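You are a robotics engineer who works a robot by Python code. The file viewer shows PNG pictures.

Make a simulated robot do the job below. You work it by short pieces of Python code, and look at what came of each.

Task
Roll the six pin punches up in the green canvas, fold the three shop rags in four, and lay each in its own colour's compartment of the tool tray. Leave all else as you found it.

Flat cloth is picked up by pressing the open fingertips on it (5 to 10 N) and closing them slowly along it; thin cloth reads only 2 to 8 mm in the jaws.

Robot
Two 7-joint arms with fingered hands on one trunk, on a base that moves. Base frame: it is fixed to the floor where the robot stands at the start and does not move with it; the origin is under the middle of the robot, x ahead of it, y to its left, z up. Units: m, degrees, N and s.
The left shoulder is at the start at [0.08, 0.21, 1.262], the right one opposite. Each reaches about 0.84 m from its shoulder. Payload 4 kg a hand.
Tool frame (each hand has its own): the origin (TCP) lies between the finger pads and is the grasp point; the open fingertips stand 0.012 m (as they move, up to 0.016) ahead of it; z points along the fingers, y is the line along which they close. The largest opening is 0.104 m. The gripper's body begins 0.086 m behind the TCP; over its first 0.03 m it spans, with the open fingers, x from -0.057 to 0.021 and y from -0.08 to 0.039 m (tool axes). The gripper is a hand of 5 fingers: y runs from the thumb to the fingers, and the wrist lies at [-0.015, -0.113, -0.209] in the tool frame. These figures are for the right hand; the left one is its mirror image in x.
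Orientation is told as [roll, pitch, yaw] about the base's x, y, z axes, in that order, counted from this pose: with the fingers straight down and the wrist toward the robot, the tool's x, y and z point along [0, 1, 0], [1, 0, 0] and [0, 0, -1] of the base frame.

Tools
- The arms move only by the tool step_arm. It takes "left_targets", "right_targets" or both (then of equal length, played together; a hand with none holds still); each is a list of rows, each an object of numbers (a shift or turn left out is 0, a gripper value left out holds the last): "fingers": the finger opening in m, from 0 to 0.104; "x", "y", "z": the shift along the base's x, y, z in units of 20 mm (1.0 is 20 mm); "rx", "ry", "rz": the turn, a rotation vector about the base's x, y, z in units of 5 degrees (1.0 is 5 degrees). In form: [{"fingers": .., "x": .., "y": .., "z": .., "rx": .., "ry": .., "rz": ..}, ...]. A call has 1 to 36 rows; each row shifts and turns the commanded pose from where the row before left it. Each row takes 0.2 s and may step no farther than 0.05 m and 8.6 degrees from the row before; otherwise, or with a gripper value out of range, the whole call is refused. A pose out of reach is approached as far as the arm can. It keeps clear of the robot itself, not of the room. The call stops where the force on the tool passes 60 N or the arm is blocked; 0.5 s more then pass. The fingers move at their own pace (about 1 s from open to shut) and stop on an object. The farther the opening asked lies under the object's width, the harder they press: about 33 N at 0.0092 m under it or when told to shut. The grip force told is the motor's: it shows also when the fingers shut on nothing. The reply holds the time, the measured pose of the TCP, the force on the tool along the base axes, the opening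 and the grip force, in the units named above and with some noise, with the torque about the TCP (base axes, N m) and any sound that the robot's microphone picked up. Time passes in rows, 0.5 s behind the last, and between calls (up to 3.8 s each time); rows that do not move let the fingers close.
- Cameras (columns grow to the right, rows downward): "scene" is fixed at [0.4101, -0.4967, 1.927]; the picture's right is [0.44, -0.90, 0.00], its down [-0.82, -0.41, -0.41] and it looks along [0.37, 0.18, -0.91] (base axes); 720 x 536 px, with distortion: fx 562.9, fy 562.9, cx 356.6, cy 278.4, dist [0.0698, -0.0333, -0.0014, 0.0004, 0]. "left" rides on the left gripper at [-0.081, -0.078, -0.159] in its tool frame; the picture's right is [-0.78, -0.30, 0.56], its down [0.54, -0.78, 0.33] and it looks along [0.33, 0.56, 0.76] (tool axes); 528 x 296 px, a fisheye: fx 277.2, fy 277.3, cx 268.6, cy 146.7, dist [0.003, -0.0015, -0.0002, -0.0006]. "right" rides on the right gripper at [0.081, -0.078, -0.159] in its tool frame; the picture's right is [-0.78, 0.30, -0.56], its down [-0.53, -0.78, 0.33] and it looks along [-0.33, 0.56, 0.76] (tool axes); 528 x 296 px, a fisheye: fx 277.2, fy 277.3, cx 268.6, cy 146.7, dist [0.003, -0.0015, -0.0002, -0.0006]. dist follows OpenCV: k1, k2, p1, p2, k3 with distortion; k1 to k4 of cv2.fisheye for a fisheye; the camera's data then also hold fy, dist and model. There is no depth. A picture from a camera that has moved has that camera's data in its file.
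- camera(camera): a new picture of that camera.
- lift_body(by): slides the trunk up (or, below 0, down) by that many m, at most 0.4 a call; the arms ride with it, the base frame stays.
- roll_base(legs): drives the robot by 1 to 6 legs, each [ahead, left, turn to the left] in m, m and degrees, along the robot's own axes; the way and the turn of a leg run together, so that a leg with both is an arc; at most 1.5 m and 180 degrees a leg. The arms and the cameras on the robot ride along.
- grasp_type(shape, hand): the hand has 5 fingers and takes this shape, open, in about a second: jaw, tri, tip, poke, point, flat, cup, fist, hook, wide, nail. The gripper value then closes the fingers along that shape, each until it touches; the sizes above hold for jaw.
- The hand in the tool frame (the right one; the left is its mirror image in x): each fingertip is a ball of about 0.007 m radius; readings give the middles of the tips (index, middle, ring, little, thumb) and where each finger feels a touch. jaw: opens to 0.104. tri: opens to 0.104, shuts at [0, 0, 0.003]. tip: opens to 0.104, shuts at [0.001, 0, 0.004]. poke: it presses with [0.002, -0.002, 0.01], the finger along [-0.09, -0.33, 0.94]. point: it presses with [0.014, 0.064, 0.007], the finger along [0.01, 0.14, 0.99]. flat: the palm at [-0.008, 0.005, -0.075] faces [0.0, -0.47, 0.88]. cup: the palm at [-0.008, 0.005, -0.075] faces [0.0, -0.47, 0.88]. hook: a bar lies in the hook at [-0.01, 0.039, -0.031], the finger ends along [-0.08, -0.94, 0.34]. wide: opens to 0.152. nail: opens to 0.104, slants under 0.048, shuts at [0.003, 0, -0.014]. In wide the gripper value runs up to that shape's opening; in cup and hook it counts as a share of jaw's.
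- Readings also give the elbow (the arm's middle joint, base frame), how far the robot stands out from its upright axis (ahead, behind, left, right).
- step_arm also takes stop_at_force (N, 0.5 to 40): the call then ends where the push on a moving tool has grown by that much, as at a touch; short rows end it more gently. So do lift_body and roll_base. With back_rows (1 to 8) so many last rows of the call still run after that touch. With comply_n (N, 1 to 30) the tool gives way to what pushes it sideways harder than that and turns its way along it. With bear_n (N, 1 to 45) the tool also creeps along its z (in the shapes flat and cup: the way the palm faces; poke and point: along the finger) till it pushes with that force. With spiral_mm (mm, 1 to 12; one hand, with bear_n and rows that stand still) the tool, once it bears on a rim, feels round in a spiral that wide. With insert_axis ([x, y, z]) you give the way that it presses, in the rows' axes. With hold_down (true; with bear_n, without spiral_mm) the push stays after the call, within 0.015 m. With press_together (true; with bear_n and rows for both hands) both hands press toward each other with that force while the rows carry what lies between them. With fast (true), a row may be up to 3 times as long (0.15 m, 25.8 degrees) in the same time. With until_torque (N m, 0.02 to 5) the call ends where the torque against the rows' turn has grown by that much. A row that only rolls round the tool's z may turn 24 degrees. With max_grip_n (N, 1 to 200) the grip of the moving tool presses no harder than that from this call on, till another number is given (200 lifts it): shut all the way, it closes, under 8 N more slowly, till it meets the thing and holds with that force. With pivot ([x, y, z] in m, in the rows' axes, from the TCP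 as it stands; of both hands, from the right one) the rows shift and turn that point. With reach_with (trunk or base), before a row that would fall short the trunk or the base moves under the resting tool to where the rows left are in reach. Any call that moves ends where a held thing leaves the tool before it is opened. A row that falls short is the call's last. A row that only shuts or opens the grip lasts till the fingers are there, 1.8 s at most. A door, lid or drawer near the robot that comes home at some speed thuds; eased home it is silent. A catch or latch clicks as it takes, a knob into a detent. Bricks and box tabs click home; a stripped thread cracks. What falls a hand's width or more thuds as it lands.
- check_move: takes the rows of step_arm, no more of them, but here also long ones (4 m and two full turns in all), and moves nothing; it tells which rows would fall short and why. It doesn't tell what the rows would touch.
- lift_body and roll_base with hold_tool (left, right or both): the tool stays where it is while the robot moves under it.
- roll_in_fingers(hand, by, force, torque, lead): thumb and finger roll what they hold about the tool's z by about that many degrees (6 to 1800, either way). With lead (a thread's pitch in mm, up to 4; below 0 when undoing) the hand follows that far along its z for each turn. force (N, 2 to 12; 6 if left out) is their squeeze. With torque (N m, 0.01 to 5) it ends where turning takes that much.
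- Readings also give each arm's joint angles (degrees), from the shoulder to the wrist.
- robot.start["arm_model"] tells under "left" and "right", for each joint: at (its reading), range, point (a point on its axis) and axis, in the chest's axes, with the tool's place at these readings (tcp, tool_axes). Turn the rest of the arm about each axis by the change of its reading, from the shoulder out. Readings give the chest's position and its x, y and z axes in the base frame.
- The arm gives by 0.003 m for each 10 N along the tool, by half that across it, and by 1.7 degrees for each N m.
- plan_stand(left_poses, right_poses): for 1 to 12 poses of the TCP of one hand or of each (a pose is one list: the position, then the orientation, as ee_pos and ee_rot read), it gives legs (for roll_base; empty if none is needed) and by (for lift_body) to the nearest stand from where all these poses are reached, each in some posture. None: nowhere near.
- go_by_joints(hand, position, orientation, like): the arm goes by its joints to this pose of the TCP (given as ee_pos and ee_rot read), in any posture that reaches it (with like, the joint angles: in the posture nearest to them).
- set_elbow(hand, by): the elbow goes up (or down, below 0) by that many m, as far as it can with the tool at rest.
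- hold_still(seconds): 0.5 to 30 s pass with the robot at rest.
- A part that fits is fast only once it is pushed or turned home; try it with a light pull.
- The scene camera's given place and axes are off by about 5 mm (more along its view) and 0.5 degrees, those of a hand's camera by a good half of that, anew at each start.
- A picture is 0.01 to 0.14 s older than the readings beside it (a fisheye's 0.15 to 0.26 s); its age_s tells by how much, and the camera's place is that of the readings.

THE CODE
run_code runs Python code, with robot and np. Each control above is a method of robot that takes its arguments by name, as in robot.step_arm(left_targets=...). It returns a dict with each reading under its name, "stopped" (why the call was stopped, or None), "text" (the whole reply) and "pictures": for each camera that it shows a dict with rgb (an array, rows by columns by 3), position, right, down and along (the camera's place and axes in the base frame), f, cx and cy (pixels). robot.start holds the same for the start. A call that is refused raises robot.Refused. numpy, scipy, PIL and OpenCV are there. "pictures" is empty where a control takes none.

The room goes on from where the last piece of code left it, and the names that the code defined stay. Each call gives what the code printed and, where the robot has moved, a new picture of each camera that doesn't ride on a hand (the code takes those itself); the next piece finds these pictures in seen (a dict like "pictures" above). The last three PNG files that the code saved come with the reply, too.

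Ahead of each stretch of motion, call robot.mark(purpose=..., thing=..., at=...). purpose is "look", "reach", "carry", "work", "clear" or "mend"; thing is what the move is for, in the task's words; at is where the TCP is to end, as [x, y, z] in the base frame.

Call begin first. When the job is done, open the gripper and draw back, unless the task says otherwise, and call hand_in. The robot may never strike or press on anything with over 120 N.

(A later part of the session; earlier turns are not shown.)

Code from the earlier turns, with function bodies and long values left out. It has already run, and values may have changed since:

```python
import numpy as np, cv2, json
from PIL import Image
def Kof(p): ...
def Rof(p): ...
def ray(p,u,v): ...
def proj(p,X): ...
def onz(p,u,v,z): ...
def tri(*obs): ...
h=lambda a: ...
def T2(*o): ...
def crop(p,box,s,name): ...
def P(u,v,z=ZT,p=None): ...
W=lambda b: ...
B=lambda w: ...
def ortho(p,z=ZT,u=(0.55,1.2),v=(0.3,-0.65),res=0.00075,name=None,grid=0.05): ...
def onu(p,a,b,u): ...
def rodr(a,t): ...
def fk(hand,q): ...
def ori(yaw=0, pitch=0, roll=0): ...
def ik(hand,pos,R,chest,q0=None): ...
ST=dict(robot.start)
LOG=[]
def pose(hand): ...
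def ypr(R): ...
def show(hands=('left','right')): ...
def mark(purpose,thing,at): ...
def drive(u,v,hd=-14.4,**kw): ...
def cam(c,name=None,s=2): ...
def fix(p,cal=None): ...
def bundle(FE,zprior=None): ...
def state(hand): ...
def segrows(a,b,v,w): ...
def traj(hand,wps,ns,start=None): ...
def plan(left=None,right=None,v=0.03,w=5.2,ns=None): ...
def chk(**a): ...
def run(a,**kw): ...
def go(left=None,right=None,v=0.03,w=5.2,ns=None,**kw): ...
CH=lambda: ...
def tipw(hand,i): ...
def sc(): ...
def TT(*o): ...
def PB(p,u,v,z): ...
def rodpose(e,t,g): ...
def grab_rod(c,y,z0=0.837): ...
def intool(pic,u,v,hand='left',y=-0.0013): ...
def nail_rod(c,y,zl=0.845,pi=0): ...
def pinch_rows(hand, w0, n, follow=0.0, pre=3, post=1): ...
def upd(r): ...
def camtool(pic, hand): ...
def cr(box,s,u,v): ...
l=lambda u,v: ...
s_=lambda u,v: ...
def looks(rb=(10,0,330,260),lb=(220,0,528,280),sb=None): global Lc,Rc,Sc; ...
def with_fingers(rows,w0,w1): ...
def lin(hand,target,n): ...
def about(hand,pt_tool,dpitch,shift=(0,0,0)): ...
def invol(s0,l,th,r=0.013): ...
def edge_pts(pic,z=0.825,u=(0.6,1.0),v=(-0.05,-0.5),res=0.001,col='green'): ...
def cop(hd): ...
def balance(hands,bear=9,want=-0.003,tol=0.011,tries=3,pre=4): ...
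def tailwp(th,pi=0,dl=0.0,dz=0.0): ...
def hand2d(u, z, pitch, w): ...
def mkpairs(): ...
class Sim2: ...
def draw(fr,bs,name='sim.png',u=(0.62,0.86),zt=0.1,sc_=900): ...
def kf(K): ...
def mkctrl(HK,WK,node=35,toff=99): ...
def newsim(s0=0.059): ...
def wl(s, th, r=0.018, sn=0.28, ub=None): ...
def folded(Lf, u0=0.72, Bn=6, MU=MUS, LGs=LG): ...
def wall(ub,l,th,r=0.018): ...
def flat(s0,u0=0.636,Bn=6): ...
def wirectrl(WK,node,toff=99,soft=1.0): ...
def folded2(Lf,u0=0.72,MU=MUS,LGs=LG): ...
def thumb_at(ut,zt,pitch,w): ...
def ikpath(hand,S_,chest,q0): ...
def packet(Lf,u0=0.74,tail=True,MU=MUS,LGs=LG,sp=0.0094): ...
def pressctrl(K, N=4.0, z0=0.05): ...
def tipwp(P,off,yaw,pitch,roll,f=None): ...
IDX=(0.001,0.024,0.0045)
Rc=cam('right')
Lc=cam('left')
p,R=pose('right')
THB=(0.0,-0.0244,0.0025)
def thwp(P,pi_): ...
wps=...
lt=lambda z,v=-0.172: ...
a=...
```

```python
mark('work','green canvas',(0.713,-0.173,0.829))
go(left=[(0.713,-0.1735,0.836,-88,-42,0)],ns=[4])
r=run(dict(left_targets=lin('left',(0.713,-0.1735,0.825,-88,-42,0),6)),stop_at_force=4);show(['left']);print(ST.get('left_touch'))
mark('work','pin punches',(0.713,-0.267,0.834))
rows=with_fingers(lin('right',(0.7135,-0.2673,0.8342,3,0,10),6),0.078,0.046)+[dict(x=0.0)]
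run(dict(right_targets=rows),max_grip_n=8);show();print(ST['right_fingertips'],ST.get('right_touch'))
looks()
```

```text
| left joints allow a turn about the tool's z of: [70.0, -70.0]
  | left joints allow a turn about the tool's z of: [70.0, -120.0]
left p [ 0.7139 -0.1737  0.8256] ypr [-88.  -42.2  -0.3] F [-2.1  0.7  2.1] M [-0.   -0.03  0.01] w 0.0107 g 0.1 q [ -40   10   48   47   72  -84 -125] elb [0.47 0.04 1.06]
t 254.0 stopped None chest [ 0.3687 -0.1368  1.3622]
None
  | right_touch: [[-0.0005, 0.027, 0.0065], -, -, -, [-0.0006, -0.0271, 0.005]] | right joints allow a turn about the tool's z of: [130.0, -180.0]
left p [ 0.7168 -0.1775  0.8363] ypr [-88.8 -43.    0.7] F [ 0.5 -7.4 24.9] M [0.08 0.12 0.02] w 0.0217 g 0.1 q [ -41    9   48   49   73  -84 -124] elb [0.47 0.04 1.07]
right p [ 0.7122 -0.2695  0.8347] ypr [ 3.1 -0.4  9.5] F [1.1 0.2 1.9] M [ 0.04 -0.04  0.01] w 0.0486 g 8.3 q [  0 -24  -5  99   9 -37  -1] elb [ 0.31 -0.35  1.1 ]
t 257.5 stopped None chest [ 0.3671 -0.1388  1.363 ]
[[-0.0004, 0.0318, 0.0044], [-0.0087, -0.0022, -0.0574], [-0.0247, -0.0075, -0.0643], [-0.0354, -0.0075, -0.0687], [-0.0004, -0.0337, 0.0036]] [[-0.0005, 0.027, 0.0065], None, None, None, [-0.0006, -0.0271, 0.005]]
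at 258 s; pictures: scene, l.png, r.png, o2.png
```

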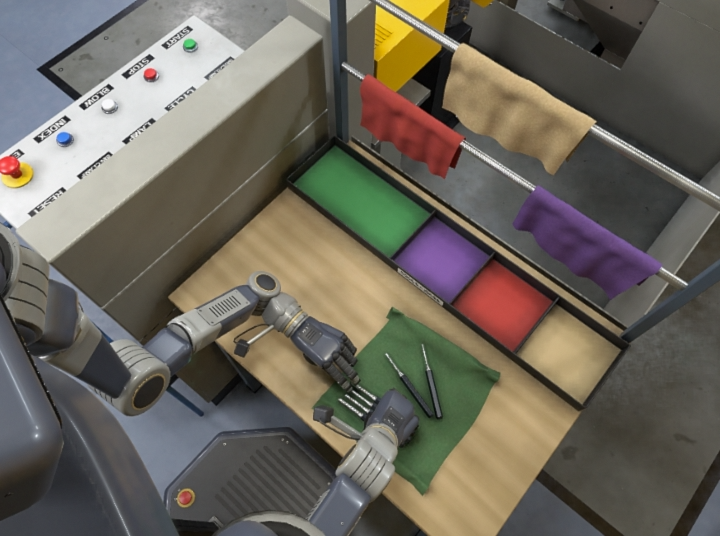

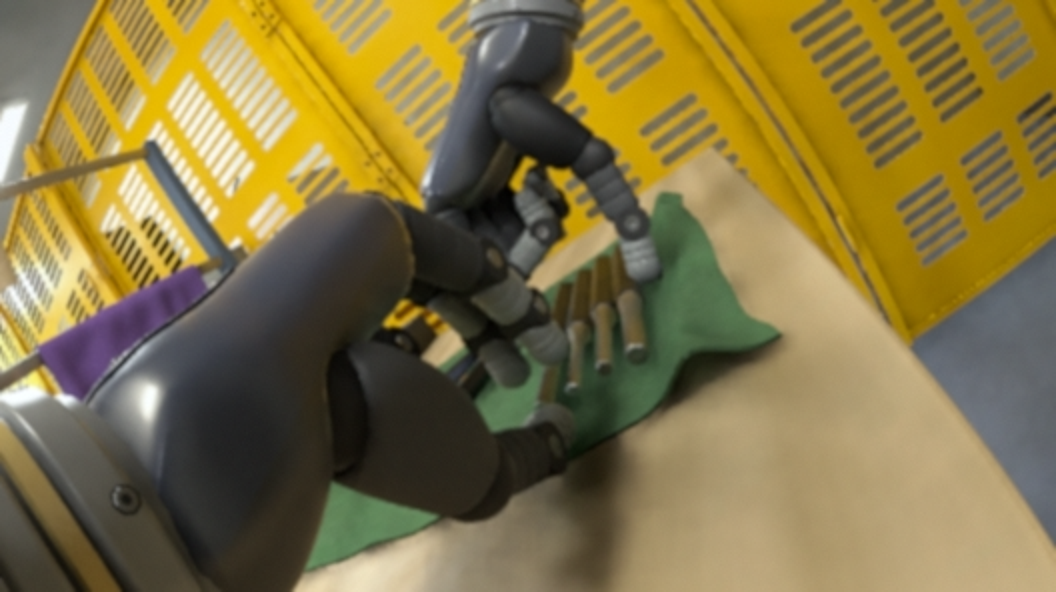

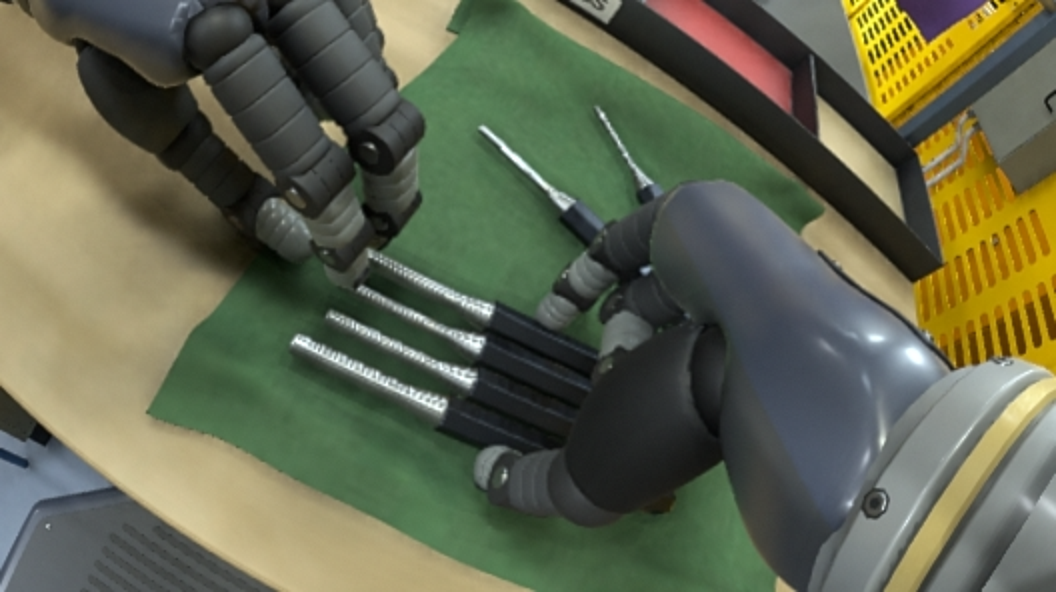

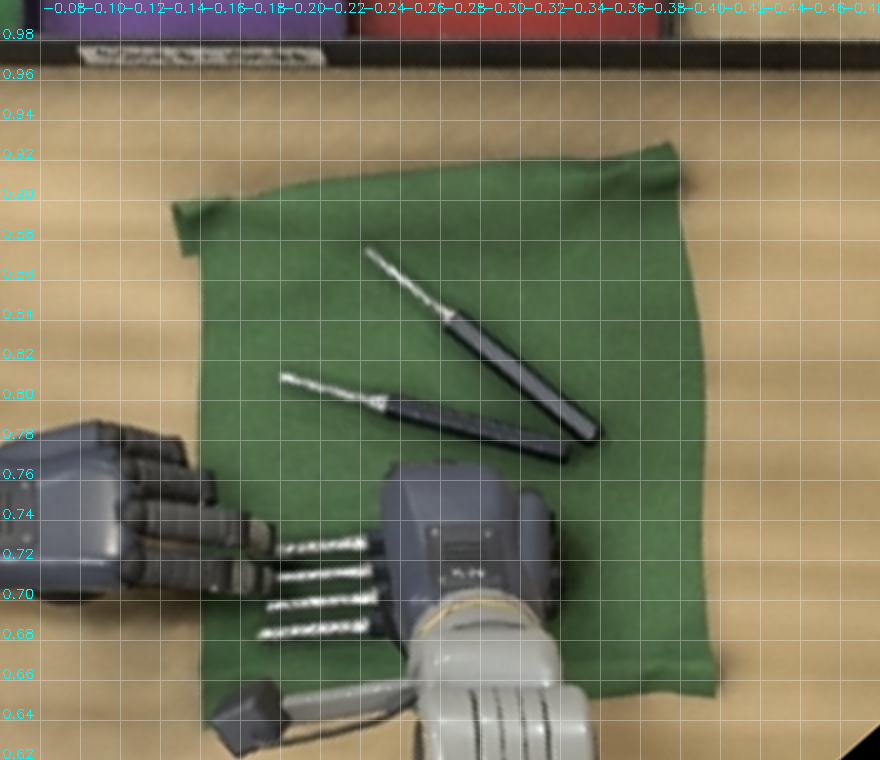

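```python
mark('work','pin punches',(0.7165,-0.3155,0.835))
a=plan(right=[(0.7155,-0.3155,0.8353,3.1,-0.4,9.5)],ns=[9])
a['right_targets']=[dict(x=0.0)]+a['right_targets']
a['left_targets']=[dict(z=0.17),dict(z=0.13)]+[dict(x=0.0)]*8
run(a,max_grip_n=10);show();print(ST['right_fingertips'],ST.get('right_touch'))
looks()
```

```text
| right_touch: [[-0.001, 0.0273, 0.0051], -, -, -, [0.0002, -0.0267, 0.004]] | left joints allow a turn about the tool's z of: [70.0, -70.0] | right joints allow a turn about the tool's z of: [160.0, -180.0]
left p [ 0.7144 -0.1768  0.8382] ypr [-88.7 -42.8   0.6] F [ 0.2 -6.9 17.6] M [0.03 0.04 0.01] w 0.0228 g 0.1 q [ -42    8   48   51   74  -84 -123] elb [0.46 0.04 1.06]
right p [ 0.7155 -0.314   0.8334] ypr [ 3.1 -0.4  9.7] F [-0.8  1.5  3.4] M [-0.03 -0.02  0.01] w 0.0481 g 8.5 q [ -4 -23   7  98  21 -40 -14] elb [ 0.31 -0.35  1.1 ]
t 259.9 stopped None chest [ 0.3674 -0.1375  1.3625]
[[-0.0003, 0.0305, 0.0038], [-0.0094, -0.0019, -0.0587], [-0.0254, -0.0051, -0.0651], [-0.0375, -0.0058, -0.0712], [-0.0004, -0.0337, 0.0036]] [[-0.001, 0.0273, 0.0051], None, None, None, [0.0002, -0.0267, 0.004]]
at 260 s; pictures: scene, l.png, r.png, o2.png
```

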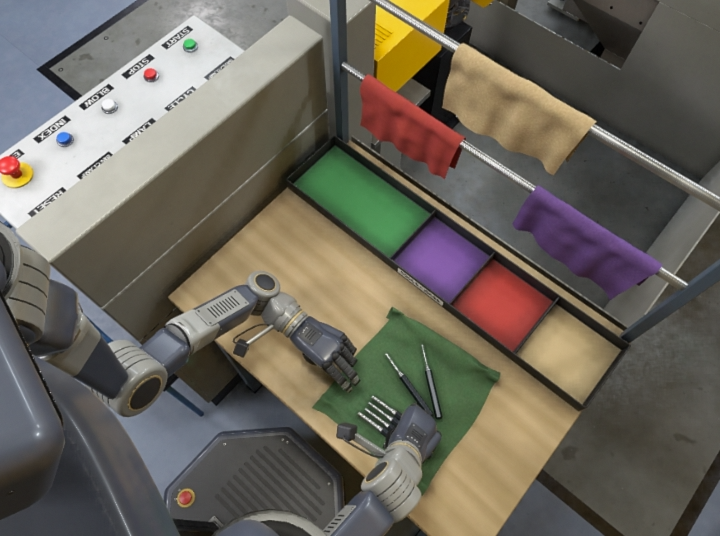

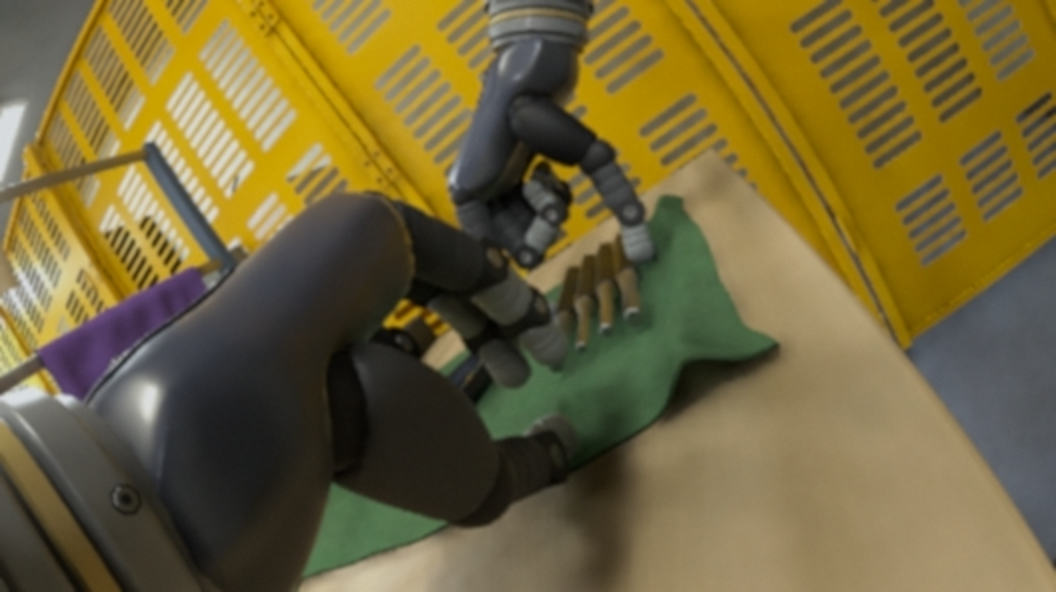

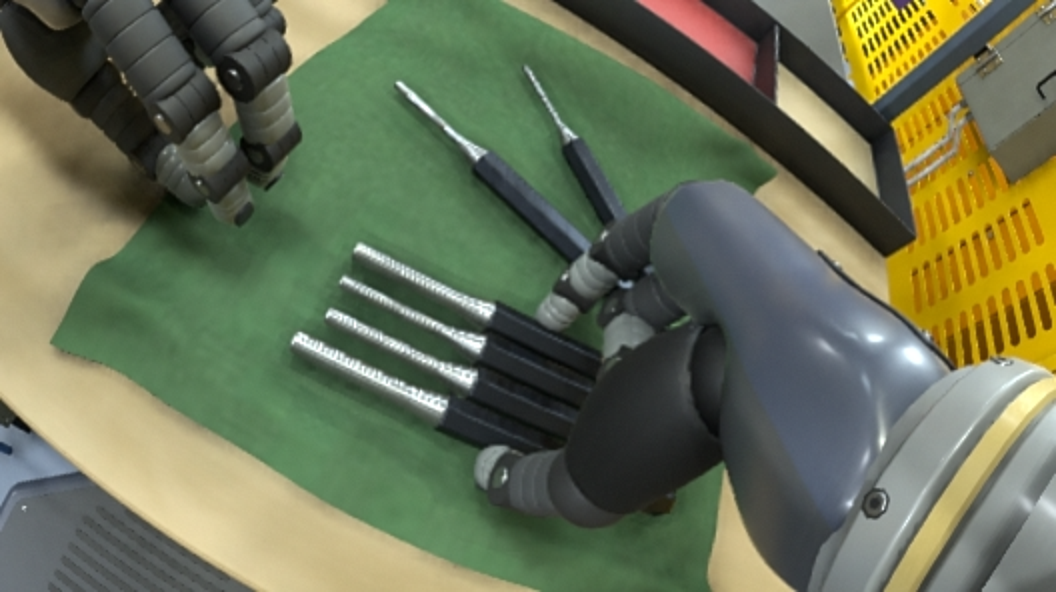

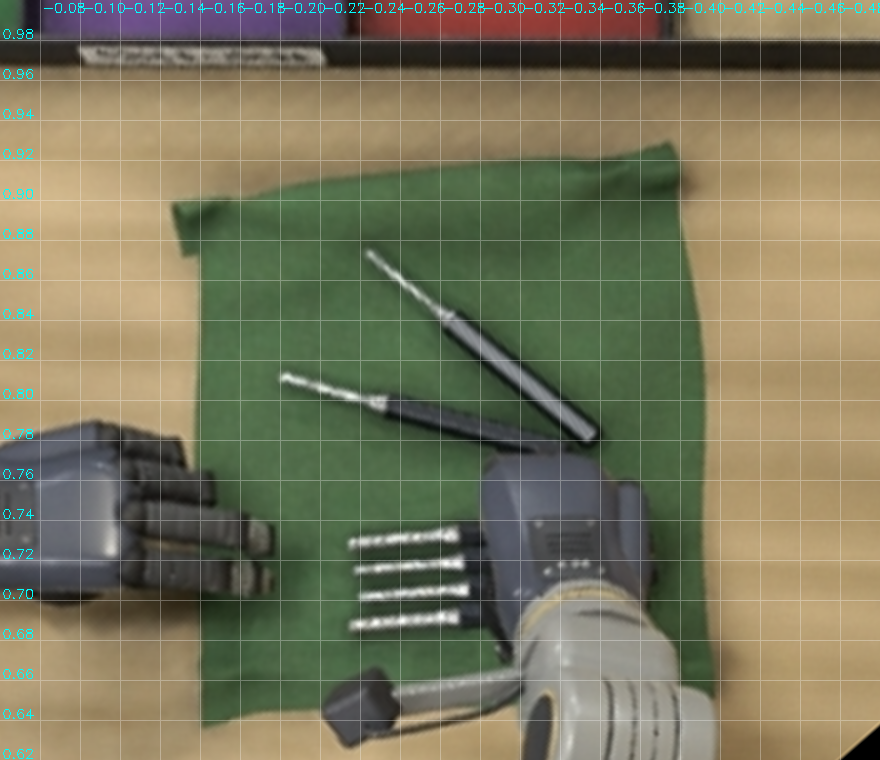

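```python
mark('work','pin punches',(0.731,-0.3135,0.837))
a=plan(right=[(0.719,-0.314,0.8372,3.1,-0.4,9.7),(0.731,-0.3135,0.8372,3.1,-0.4,9.7)],ns=[2,4]);run(a,max_grip_n=10);show(['right'])
mark('clear','pin punches',(0.75,-0.305,0.885))
a=plan(right=[(0.727,-0.3135,0.838,3,0,9.7,0.060),(0.728,-0.3135,0.858,3,0,8),(0.77,-0.30,0.885,-10,0,2)],
       left=[(0.714,-0.1768,0.846,-88,-42,0),(0.714,-0.16,0.875,-85,-40,0),(0.72,-0.06,0.93,-60,-25,0)],ns=[3,3,6])
run(a)
r=upd(robot.grasp_type(shape='nail',hand='right'));show();print(ST['right_fingertips'])
looks()
ortho(fix(Rc),z=0.8287,u=(0.66,0.90),v=(-0.15,-0.42),res=0.00025,name='o3.png',grid=0.01)
```

```text
| right_touch: [[-0.0001, 0.0258, 0.0072], -, -, -, [-0.0001, -0.0268, 0.0076]] | right joints allow a turn about the tool's z of: [160.0, -180.0]
right p [ 0.7306 -0.3148  0.8385] ypr [ 3.  -0.1  9.6] F [-1.7 -0.1  2.9] M [ 0.04  0.08 -0.04] w 0.048 g 0.0 q [ -3 -21   6  98  20 -42 -13] elb [ 0.32 -0.35  1.09]
t 261.6 stopped None chest [ 0.3671 -0.1377  1.3625]
  | left joints allow a turn about the tool's z of: [70.0, -70.0] | right joints allow a turn about the tool's z of: [100.0, -230.0]
left p [ 0.7176 -0.0553  0.9196] ypr [-59.8 -24.5  -0.4] F [-0.2  0.3  0.6] M [ 0.   -0.02 -0.02] w 0.0195 g 0.1 q [-45 -25  37 100  76 -52 -79] elb [0.34 0.16 1.1 ]
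right p [ 0.7702 -0.2984  0.8841] ypr [-10.2  -0.2   2.3] F [-0.3  0.3  0.1] M [-0.02 -0.04  0.01] w 0.1018 g 0.0 q [  2 -14 -11 103 -15 -54  24] elb [ 0.36 -0.35  1.08]
t 265.6 stopped None chest [ 0.3694 -0.1367  1.3618]
[[0.0001, 0.057, 0.0023], [-0.0093, -0.0039, -0.0467], [-0.0252, -0.0069, -0.0553], [-0.0358, -0.0096, -0.0624], [0.0, -0.0595, 0.0018]]
at 266 s; pictures: scene, r.png, o2.png, o3.png
```

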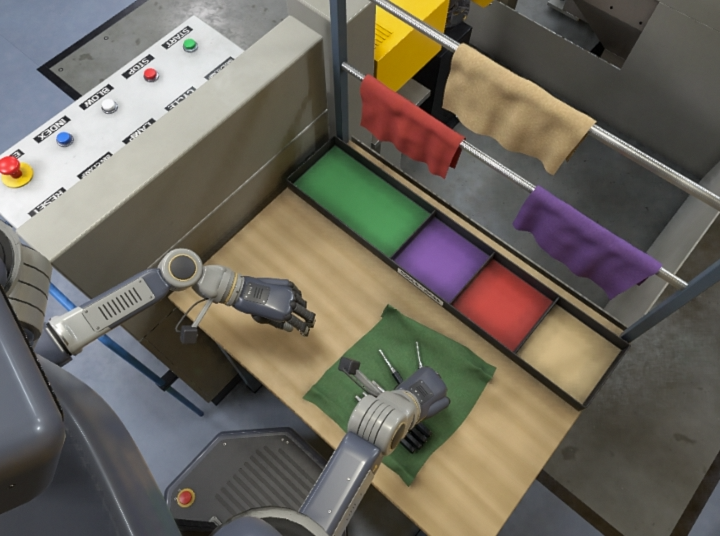

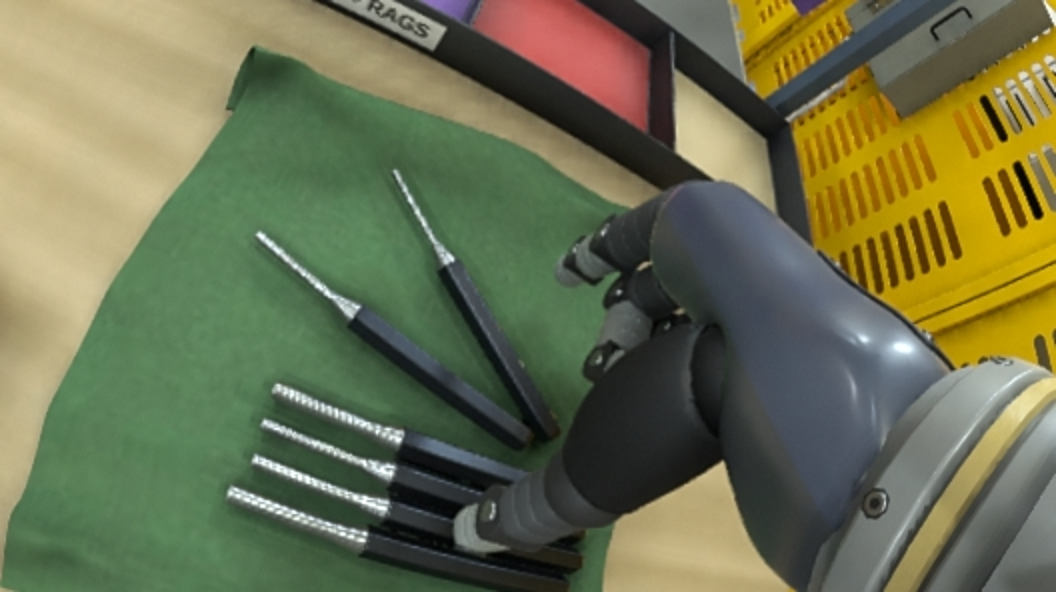

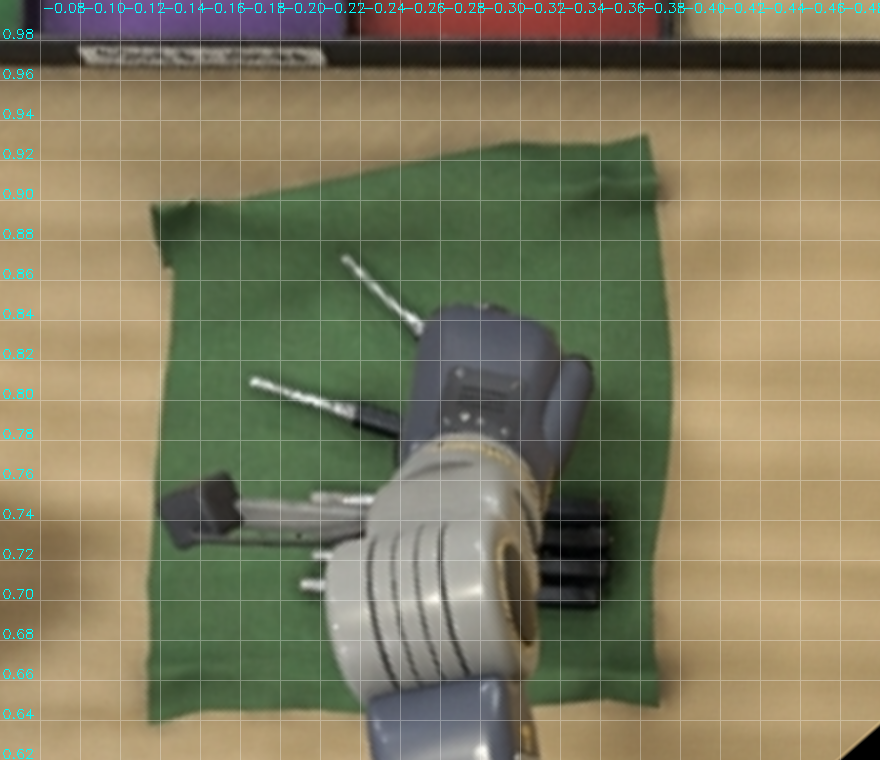

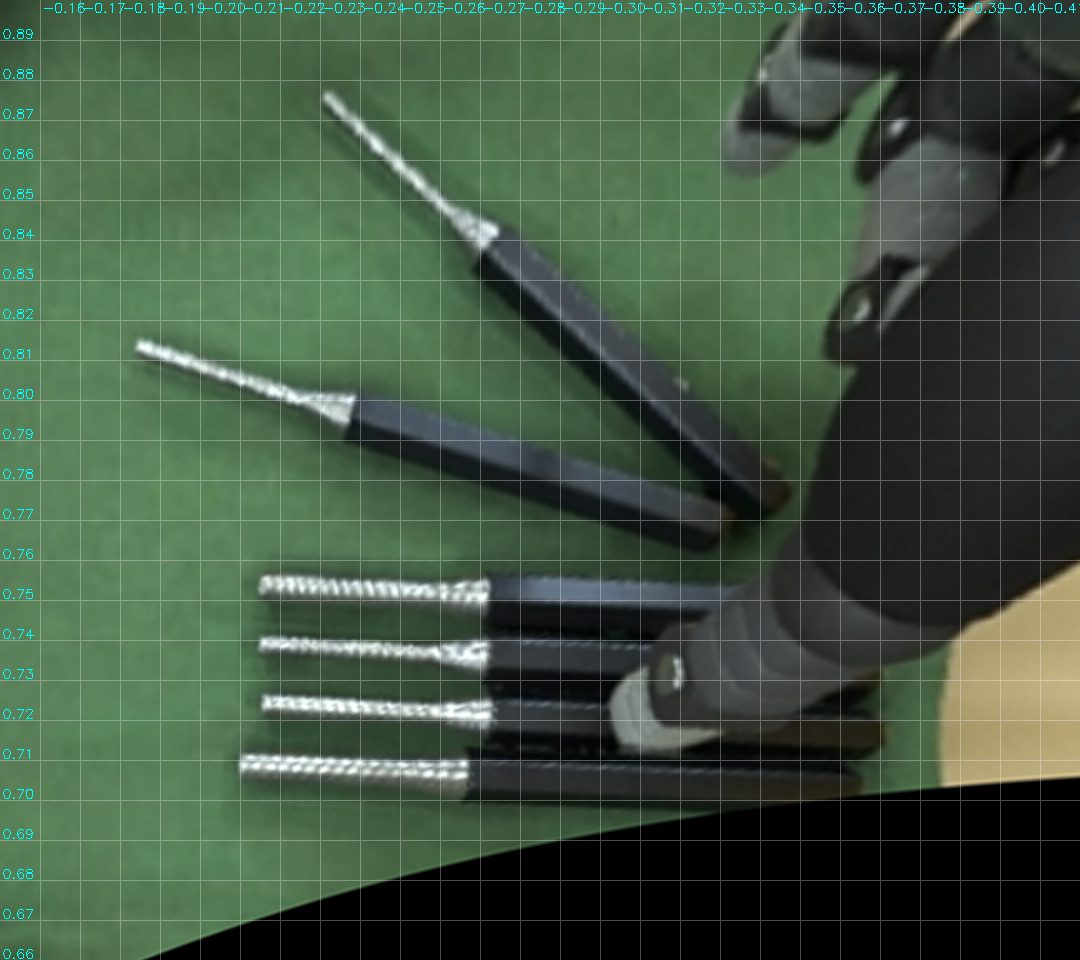

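```python
NO=(0.003,0,0)
mark('reach','pin punch',(0.808,-0.307,0.822))
w_=tipwp((0.8101,-0.3048,0.845),NO,-42,0,0,0.023)
a=plan(right=[w_],ns=[8]);run(a);show(['right']);print(ST['right_fingertips'])
looks()
p,R=pose('right');print([np.round(p+R@np.array(t),4) for t in ST['right_fingertips']])
ortho(fix(Rc),z=0.8287,u=(0.70,0.90),v=(-0.18,-0.40),res=0.00025,name='o3.png',grid=0.01)
```

```text
| right joints allow a turn about the tool's z of: [120.0, -230.0]
right p [ 0.8105 -0.3064  0.8445] ypr [-41.9  -0.3   0. ] F [0.3 0.5 0. ] M [-0.    0.02  0.01] w 0.0233 g 0.1 q [  0   1 -22  83 -35 -70  72] elb [ 0.43 -0.35  1.06]
t 267.7 stopped None chest [ 0.3697 -0.1367  1.3618]
[[0.0015, 0.0178, -0.0137], [-0.009, -0.0042, -0.0483], [-0.0246, -0.0071, -0.0557], [-0.0353, -0.0078, -0.0623], [0.0022, -0.0199, -0.0148]]
[array([ 0.8247, -0.3171,  0.8583]), array([ 0.8011, -0.3101,  0.8928]), array([ 0.7885, -0.3197,  0.9002]), array([ 0.7808, -0.3272,  0.9068]), array([ 0.7971, -0.2914,  0.8592])]
at 268 s; pictures: scene, r.png, o2.png, o3.png
```

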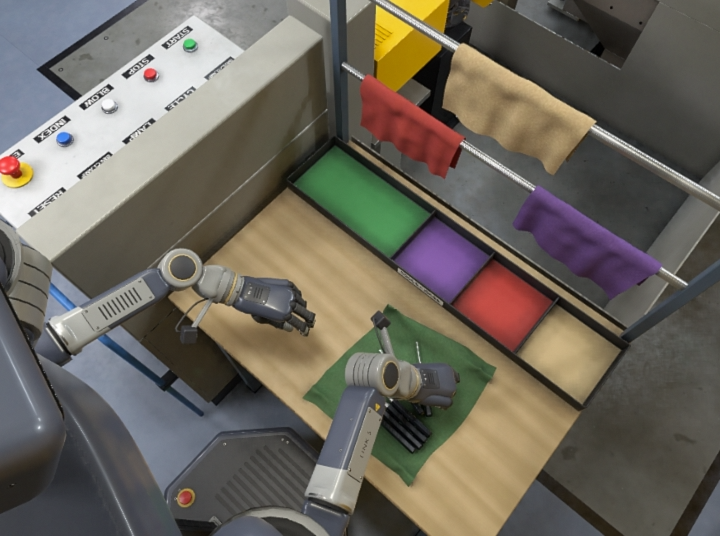

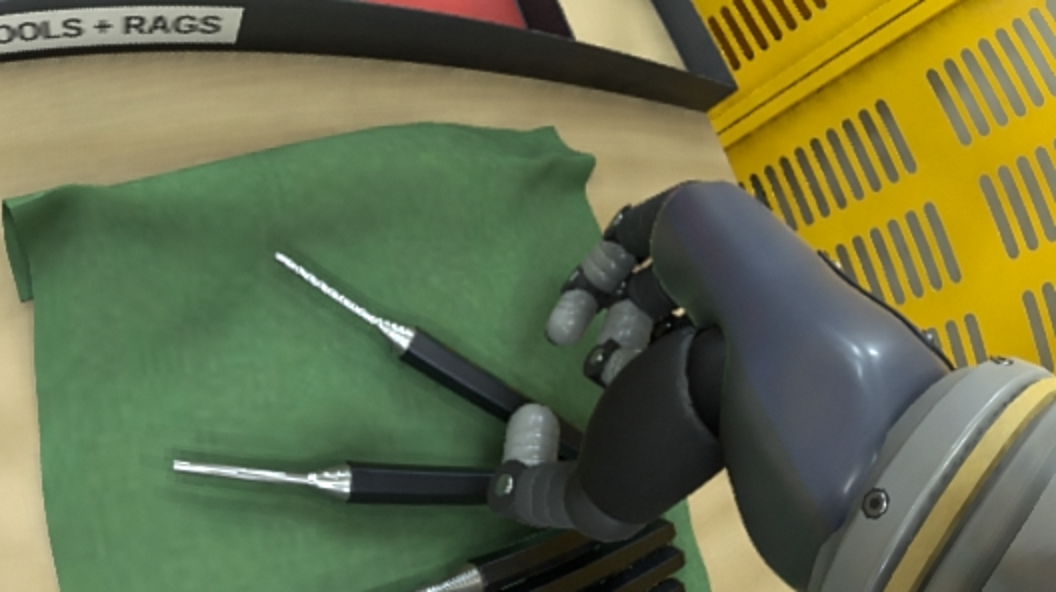

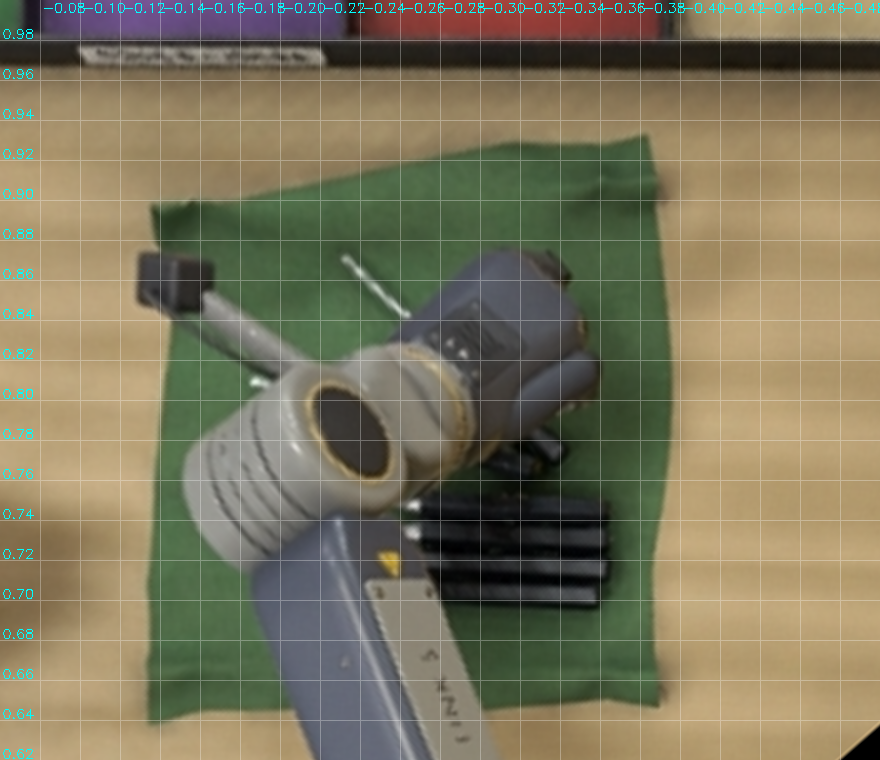

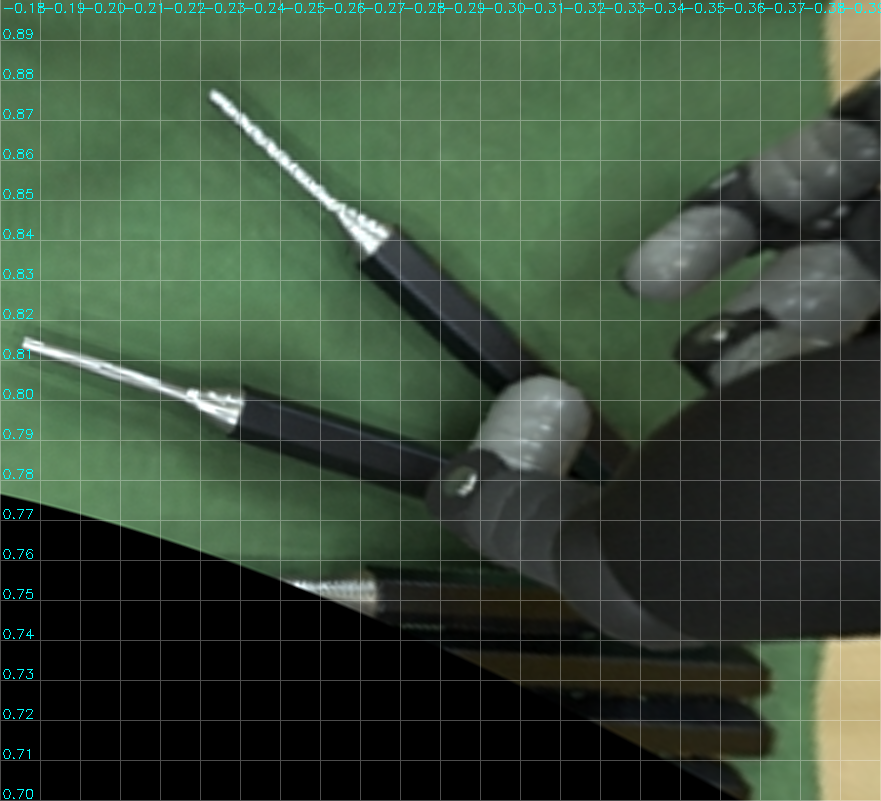

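```python
def ontool(pic,hand,u2,v2,x):
    p,R=pose(hand);c=B(fix(pic)['position']);P=PB(pic,u2,v2,0.5);o=R.T@(c-p);d=R.T@(P-c);return o+d*(x-o[0])/d[0]
for x in (0.009,0.012): print('IP',ontool(Rc,'right',506,484,x),'DIP',ontool(Rc,'right',572,279,x-0.002),'PIP',ontool(Rc,'right',617,222,x))
print('tip',ontool(Rc,'right',533,427,0.002))
print([l for l in LOG if 'nail' in l][-4][:0])
for l in LOG:
    if 'left_shape: nail' in l and 'left_touch' in l:
        ls=l.split('\n');print([x for x in ls if x.startswith(('clock','left_ee_pos','left_gripper_width','left_fingertips','left_touch','left_grasp'))])
```

```text
eft_fingertips: [[-0.0027, 0.0105, -0.0126], [0.009, -0.0021, -0.0577], [0.0247, -0.0048, -0.0662], [0.0377, -0.0054, -0.07], [-0.0034, -0.0143, -0.0149]]', 'left_touch: [[0.0003, 0.0055, -0.0069], -, -, -, [0.0011, -0.0083, -0.0076]]']
['clock: 17.4', 'left_ee_pos: [0.6548, -0.4576, 0.8221]', 'left_gripper_width: 0.0071', 'left_grasp_force: 7.5', 'left_fingertips: [[-0.0053, 0.0097, -0.0137], [0.009, -0.0021, -0.0577], [0.0245, -0.0044, -0.0648], [0.0377, -0.0054, -0.07], [-0.0039, -0.0137, -0.0144]]', 'left_touch: [[0.0001, 0.0054, -0.007], -, -, -, [-0.0003, -0.0089, -0.0069]]']
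['clock: 36.6', 'left_ee_pos: [0.6373, -0.4005, 0.8259]', 'left_gripper_width: 0.0036', 'left_grasp_force: 6.3', 'left_fingertips: [[-0.0039, 0.0054, -0.0142], [0.0082, -0.0031, -0.0512], [0.0256, -0.0069, -0.0596], [0.0358, -0.0085, -0.064], [-0.0032, -0.0097, -0.0159]]', 'left_touch: [[-0.008, -0.0015, -0.01], -, -, -, [0.0005, -0.0031, -0.0092]]']
['clock: 40.9', 'left_ee_pos: [0.6386, -0.3981, 0.8193]', 'left_gripper_width: 0.0094', 'left_grasp_force: 6.0', 'left_fingertips: [[-0.0043, 0.0113, -0.0141], [0.0077, -0.0045, -0.0515], [0.0251, -0.0072, -0.059], [0.0361, -0.0075, -0.0648], [-0.0029, -0.0135, -0.0143]]', 'left_touch: [[-0.0009, 0.0099, -0.009], -, -, -, [0.001, -0.0079, -0.0078]]']
['clock: 42.0', 'left_ee_pos: [0.6365, -0.3999, 0.8318]', 'left_gripper_width: 0.0079', 'left_grasp_force: 8.7', 'left_fingertips: [[-0.0033, 0.0106, -0.0129], [0.0081, -0.0028, -0.0576], [0.0256, -0.0057, -0.0645], [0.0377, -0.0068, -0.0708], [-0.0029, -0.0135, -0.0143]]', 'left_touch: [[0.0002, 0.0052, -0.0082], -, -, -, [0.0007, -0.0084, -0.007]]']
['clock: 44.0', 'left_ee_pos: [0.6281, -0.4516, 0.8245]', 'left_gripper_width: 0.0068', 'left_grasp_force: 9.7', 'left_fingertips: [[-0.0044, 0.0105, -0.013], [0.0085, -0.0023, -0.0588], [0.0248, -0.0045, -0.0663], [0.0371, -0.0049, -0.0712], [-0.003, -0.0141, -0.0148]]', 'left_touch: [[-0.0013, 0.0083, -0.008], -, -, -, [0.0018, -0.0085, -0.0075]]']
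['clock: 53.7', 'left_ee_pos: [0.6904, -0.2967, 0.8192]', 'left_gripper_width: 0.0075', 'left_grasp_force: 6.2', 'left_fingertips: [[-0.0029, 0.0106, -0.0119], [0.0078, -0.0045, -0.0561], [0.0234, -0.0066, -0.0628], [0.0352, -0.0071, -0.0691], [-0.0028, -0.0134, -0.0149]]', 'left_touch: [[-0.0014, 0.0045, -0.0089], -, -, -, [0.0, -0.0083, -0.0096]]']
['clock: 54.9', 'left_ee_pos: [0.6883, -0.2961, 0.8382]', 'left_gripper_width: 0.0065', 'left_grasp_force: 9.7', 'left_fingertips: [[-0.0041, 0.0101, -0.0132], [0.0075, -0.0027, -0.0582], [0.0249, -0.0046, -0.0646], [0.0371, -0.0046, -0.0697], [-0.0028, -0.0134, -0.0149]]', 'left_touch: [[-0.0018, 0.0054, -0.0092], -, -, -, [-0.001, -0.0079, -0.0101]]']
['clock: 59.4', 'left_ee_pos: [0.641, -0.4607, 0.8474]', 'left_gripper_width: 0.0065', 'left_grasp_force: 10.1', 'left_fingertips: [[-0.0041, 0.0101, -0.0132], [0.0075, -0.0027, -0.0582], [0.0249, -0.0046, -0.0646], [0.0371, -0.0046, -0.0697], [-0.0028, -0.0134, -0.0149]]', 'left_touch: [[-0.0005, 0.0052, -0.0086], -, -, -, [-0.0012, -0.0076, -0.0096]]']
['clock: 60.9', 'left_ee_pos: [0.6397, -0.4597, 0.8315]', 'left_gripper_width: 0.0065', 'left_grasp_force: 10.0', 'left_fingertips: [[-0.0041, 0.0101, -0.0132], [0.0075, -0.0027, -0.0582], [0.0249, -0.0046, -0.0646], [0.0371, -0.0046, -0.0697], [-0.0028, -0.0134, -0.0149]]', 'left_touch: [[-0.0016, 0.0052, -0.0089], -, -, -, [-0.001, -0.0086, -0.0101]]']
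['clock: 70.4', 'left_ee_pos: [0.8494, -0.1332, 0.8181]', 'left_gripper_width: 0.0076', 'left_grasp_force: 6.6', 'left_fingertips: [[-0.0035, 0.0096, -0.0127], [0.0085, -0.0027, -0.0546], [0.0249, -0.0076, -0.0626], [0.0363, -0.0072, -0.0685], [-0.0025, -0.0142, -0.0146]]', 'left_touch: [[-0.0002, 0.0047, -0.0078], -, -, -, [0.0003, -0.0088, -0.0083]]']
['clock: 72.5', 'left_ee_pos: [0.85, -0.1346, 0.8436]', 'left_gripper_width: 0.0054', 'left_grasp_force: 10.0', 'left_fingertips: [[-0.005, 0.0088, -0.0114], [0.008, -0.0015, -0.0589], [0.0242, -0.0051, -0.0645], [0.0365, -0.0048, -0.0693], [-0.0037, -0.014, -0.0138]]', 'left_touch: [[0.0007, 0.0042, -0.0069], -, -, -, [0.0008, -0.0095, -0.0067]]']
['clock: 77.3', 'left_ee_pos: [0.6473, -0.4624, 0.8589]', 'left_gripper_width: 0.0054', 'left_grasp_force: 9.9', 'left_fingertips: [[-0.005, 0.0088, -0.0114], [0.008, -0.0015, -0.0589], [0.0242, -0.0051, -0.0645], [0.0365, -0.0048, -0.0693], [-0.0034, -0.0138, -0.014]]', 'left_touch: [[-0.0013, 0.0043, -0.0056], -, -, -, [-0.0003, -0.0088, -0.0055]]']
['clock: 78.6', 'left_ee_pos: [0.648, -0.4615, 0.8357]', 'left_gripper_width: 0.0053', 'left_grasp_force: 9.8', 'left_fingertips: [[-0.0049, 0.0086, -0.0129], [0.008, -0.0015, -0.0589], [0.0242, -0.0051, -0.0645], [0.0365, -0.0048, -0.0693], [-0.0034, -0.0138, -0.014]]', 'left_touch: [[-0.0036, 0.0041, -0.0076], -, -, -, [-0.0003, -0.0092, -0.0066]]']
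['clock: 85.3', 'left_ee_pos: [0.9094, -0.155, 0.8262]', 'left_gripper_width: 0.0224', 'left_grasp_force: 0.0', 'left_fingertips: [[-0.0029, 0.0179, -0.0137], [0.0088, -0.0043, -0.0469], [0.025, -0.0072, -0.0549], [0.0366, -0.0086, -0.0621], [-0.0023, -0.0209, -0.0149]]', 'left_touch: [[-0.0024, 0.0493, -0.028], -, -, -, -]']
['clock: 101.3', 'left_ee_pos: [0.9068, -0.1541, 0.817]', 'left_gripper_width: 0.0089', 'left_grasp_force: 5.7', 'left_fingertips: [[-0.0027, 0.0114, -0.0139], [0.0082, -0.0044, -0.056], [0.0236, -0.0068, -0.0631], [0.0352, -0.0064, -0.0689], [-0.0029, -0.0131, -0.0163]]', 'left_touch: [[-0.0013, 0.0045, -0.0101], -, -, -, [-0.0024, -0.0093, -0.0111]]']
['clock: 102.5', 'left_ee_pos: [0.9079, -0.1538, 0.8433]', 'left_gripper_width: 0.0069', 'left_grasp_force: 10.2', 'left_fingertips: [[-0.0028, 0.01, -0.0137], [0.0079, -0.0024, -0.059], [0.0249, -0.0052, -0.0649], [0.0374, -0.0063, -0.0711], [-0.0015, -0.0138, -0.0148]]', 'left_touch: [[0.0002, 0.005, -0.0088], -, -, -, [0.0001, -0.008, -0.0099]]']
['clock: 107.2', 'left_ee_pos: [0.6385, -0.4562, 0.8592]', 'left_gripper_width: 0.007', 'left_grasp_force: 10.3', 'left_fingertips: [[-0.0028, 0.01, -0.0137], [0.0079, -0.0024, -0.059], [0.0249, -0.0052, -0.0649], [0.0374, -0.0063, -0.0711], [-0.0027, -0.0144, -0.0149]]', 'left_touch: [[0.0, 0.0047, -0.0094], -, -, -, [-0.0018, -0.0091, -0.0104]]']
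['clock: 108.4', 'left_ee_pos: [0.6381, -0.4565, 0.8345]', 'left_gripper_width: 0.0071', 'left_grasp_force: 10.8', 'left_fingertips: [[-0.0036, 0.0082, -0.0129], [0.0079, -0.0024, -0.059], [0.0249, -0.0052, -0.0649], [0.0374, -0.0063, -0.0711], [-0.0027, -0.0144, -0.0149]]', 'left_touch: [[-0.0011, 0.0044, -0.0102], -, -, -, [-0.0018, -0.0088, -0.0112]]']
['clock: 118.6', 'left_ee_pos: [0.7641, -0.014, 0.8169]', 'left_gripper_width: 0.0105', 'left_grasp_force: 5.7', 'left_fingertips: [[-0.0041, 0.011, -0.0143], [0.0081, -0.0035, -0.0556], [0.0254, -0.0068, -0.0636], [0.035, -0.0071, -0.0683], [-0.0023, -0.0128, -0.0157]]', 'left_touch: [[-0.0001, 0.0064, -0.0091], -, -, -, [-0.0006, -0.0081, -0.009]]']
['clock: 119.9', 'left_ee_pos: [0.7639, -0.0154, 0.8449]', 'left_gripper_width: 0.009', 'left_grasp_force: 10.3', 'left_fingertips: [[-0.0029, 0.0109, -0.0135], [0.0088, -0.0023, -0.0579], [0.0251, -0.0049, -0.0664], [0.0374, -0.0063, -0.0705], [-0.0033, -0.0144, -0.015]]', 'left_touch: [[0.0009, 0.0058, -0.0081], -, -, -, [0.001, -0.0078, -0.0079]]']
['clock: 125.8', 'left_ee_pos: [0.6474, -0.457, 0.8615]', 'left_gripper_width: 0.009', 'left_grasp_force: 10.3', 'left_fingertips: [[-0.0029, 0.0109, -0.0135], [0.0088, -0.0023, -0.0579], [0.0251, -0.0049, -0.0664], [0.0374, -0.0063, -0.0705], [-0.001, -0.0138, -0.0146]]', 'left_touch: [[0.0012, 0.0056, -0.0082], -, -, -, [0.0014, -0.0076, -0.0084]]']
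['clock: 127.1', 'left_ee_pos: [0.6488, -0.4558, 0.8314]', 'left_gripper_width: 0.009', 'left_grasp_force: 9.9', 'left_fingertips: [[-0.0029, 0.0109, -0.0135], [0.0088, -0.0023, -0.0579], [0.0251, -0.0049, -0.0664], [0.0374, -0.0063, -0.0705], [-0.001, -0.0138, -0.0146]]', 'left_touch: [[0.0017, 0.0061, -0.0078], -, -, -, [0.001, -0.0077, -0.0077]]']
at 268 s; pictures: none, as the robot has not moved
```

```python
for x in (0.009,0.012): print('IP',ontool(Rc,'right',506,484,x),'DIP',ontool(Rc,'right',572,279,x-0.002),'PIP',ontool(Rc,'right',617,222,x))
print('tip',ontool(Rc,'right',533,427,0.002))
crop(Rc,(225,130,330,275),7,'c1.png')
Lc=cam('left');Image.fromarray(Lc['rgb']).resize((1056,592),Image.BICUBIC).save('l.png')
```

```text
IP [ 0.009  -0.0418 -0.0263] DIP [ 0.007   0.0386 -0.0185] PIP [ 0.009  0.053 -0.041]
IP [ 0.012  -0.0434 -0.032 ] DIP [ 0.01    0.0337 -0.0244] PIP [ 0.012   0.0474 -0.0461]
tip [ 0.002  -0.0185 -0.0173]
at 268 s; pictures: c1.png, l.png
```

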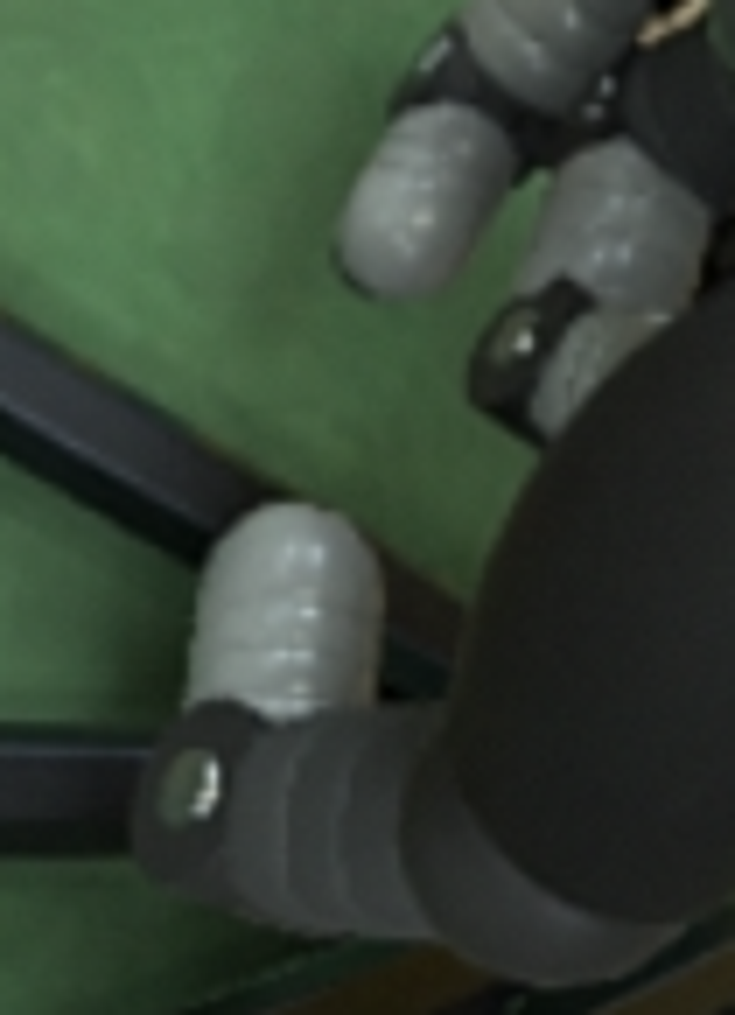

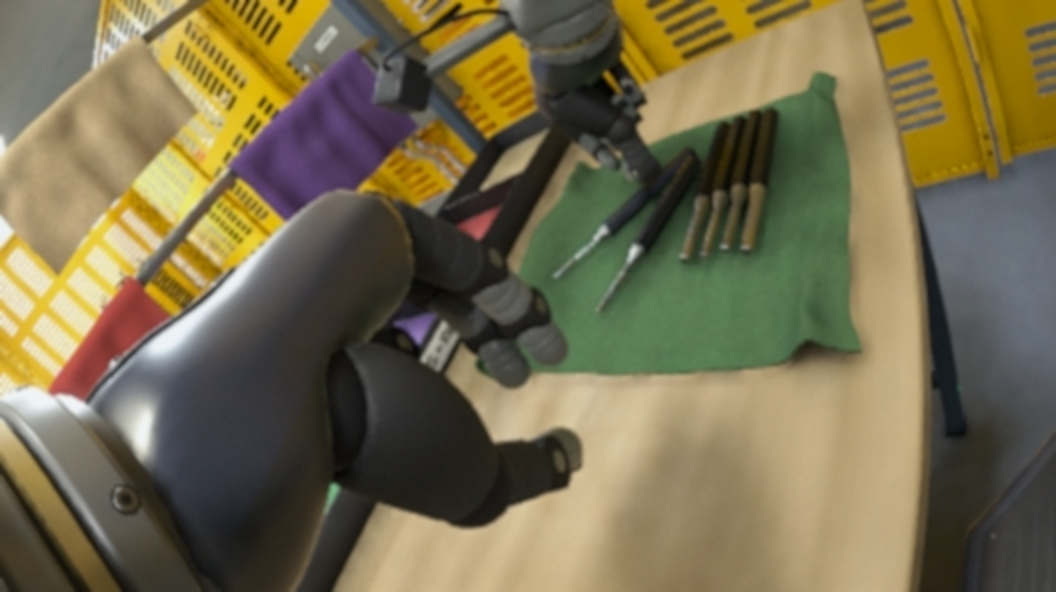

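```python
def nail_close(hd,zl=0.846):
    run({hd+'_targets':[dict(x=0.0)]*2+[dict(fingers=0.0)]},bear_n=3,max_grip_n=6); show([hd]);print(ST.get(hd+'_touch'))
    s=state(hd)
    if ST[hd+'_gripper_width']<0.0045 or s[2]>0.8218: print('NO GRIP');return False
    r=go(**{hd:[(s[0],s[1],zl,s[3],0,0,0.0)]},ns=[4],max_grip_n=10);show([hd]);print(ST.get(hd+'_touch'))
    return ST[hd+'_gripper_width']>0.004 and not r['stopped']
d=ori(-42,0,0)[:,1]
go(right=[tipwp(np.array([0.8101,-0.3048,0.8255])+0.002*d,NO,-42,0,0),tipwp(np.array([0.8101,-0.3048,0.8212])+0.008*d,NO,-42,0,0)],ns=[4,3]);show(['right']);print(ST.get('right_touch'))
ok=nail_close('right');print(ok)
looks()
```

```text
| right_touch: [-, -, -, -, [0.0003, -0.0402, -0.0117]] | right joints allow a turn about the tool's z of: [120.0, -220.0]
right p [ 0.8141 -0.3129  0.8222] ypr [-41.8   0.5   0.1] F [1.  0.5 2.8] M [ 0.06  0.08 -0.02] w 0.0237 g 0.1 q [  1   2 -21  79 -34 -66  73] elb [ 0.43 -0.35  1.06]
t 269.6 stopped None chest [ 0.3696 -0.1365  1.3619]
[None, None, None, None, [0.0003, -0.0402, -0.0117]]
  | left_mean force: [0.05, 0.0, 0.02] | right_mean force: [0.29, 0.35, 2.9] | right_touch: [[0.0002, 0.0053, -0.0073], -, -, -, [-0.001, -0.0091, -0.0075]] | right joints allow a turn about the tool's z of: [120.0, -220.0]
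right p [ 0.8129 -0.3118  0.8229] ypr [-41.8   0.4  -0. ] F [-0.1  0.3  3.5] M [ 0.03 -0.01 -0.01] w 0.0077 g 6.1 q [  1   2 -21  79 -35 -66  73] elb [ 0.43 -0.35  1.06]
t 271.6 stopped None chest [ 0.3693 -0.1364  1.3619]
[[0.0002, 0.0053, -0.0073], None, None, None, [-0.001, -0.0091, -0.0075]]
NO GRIP
False
at 272 s; pictures: scene, l.png, r.png, o2.png
```

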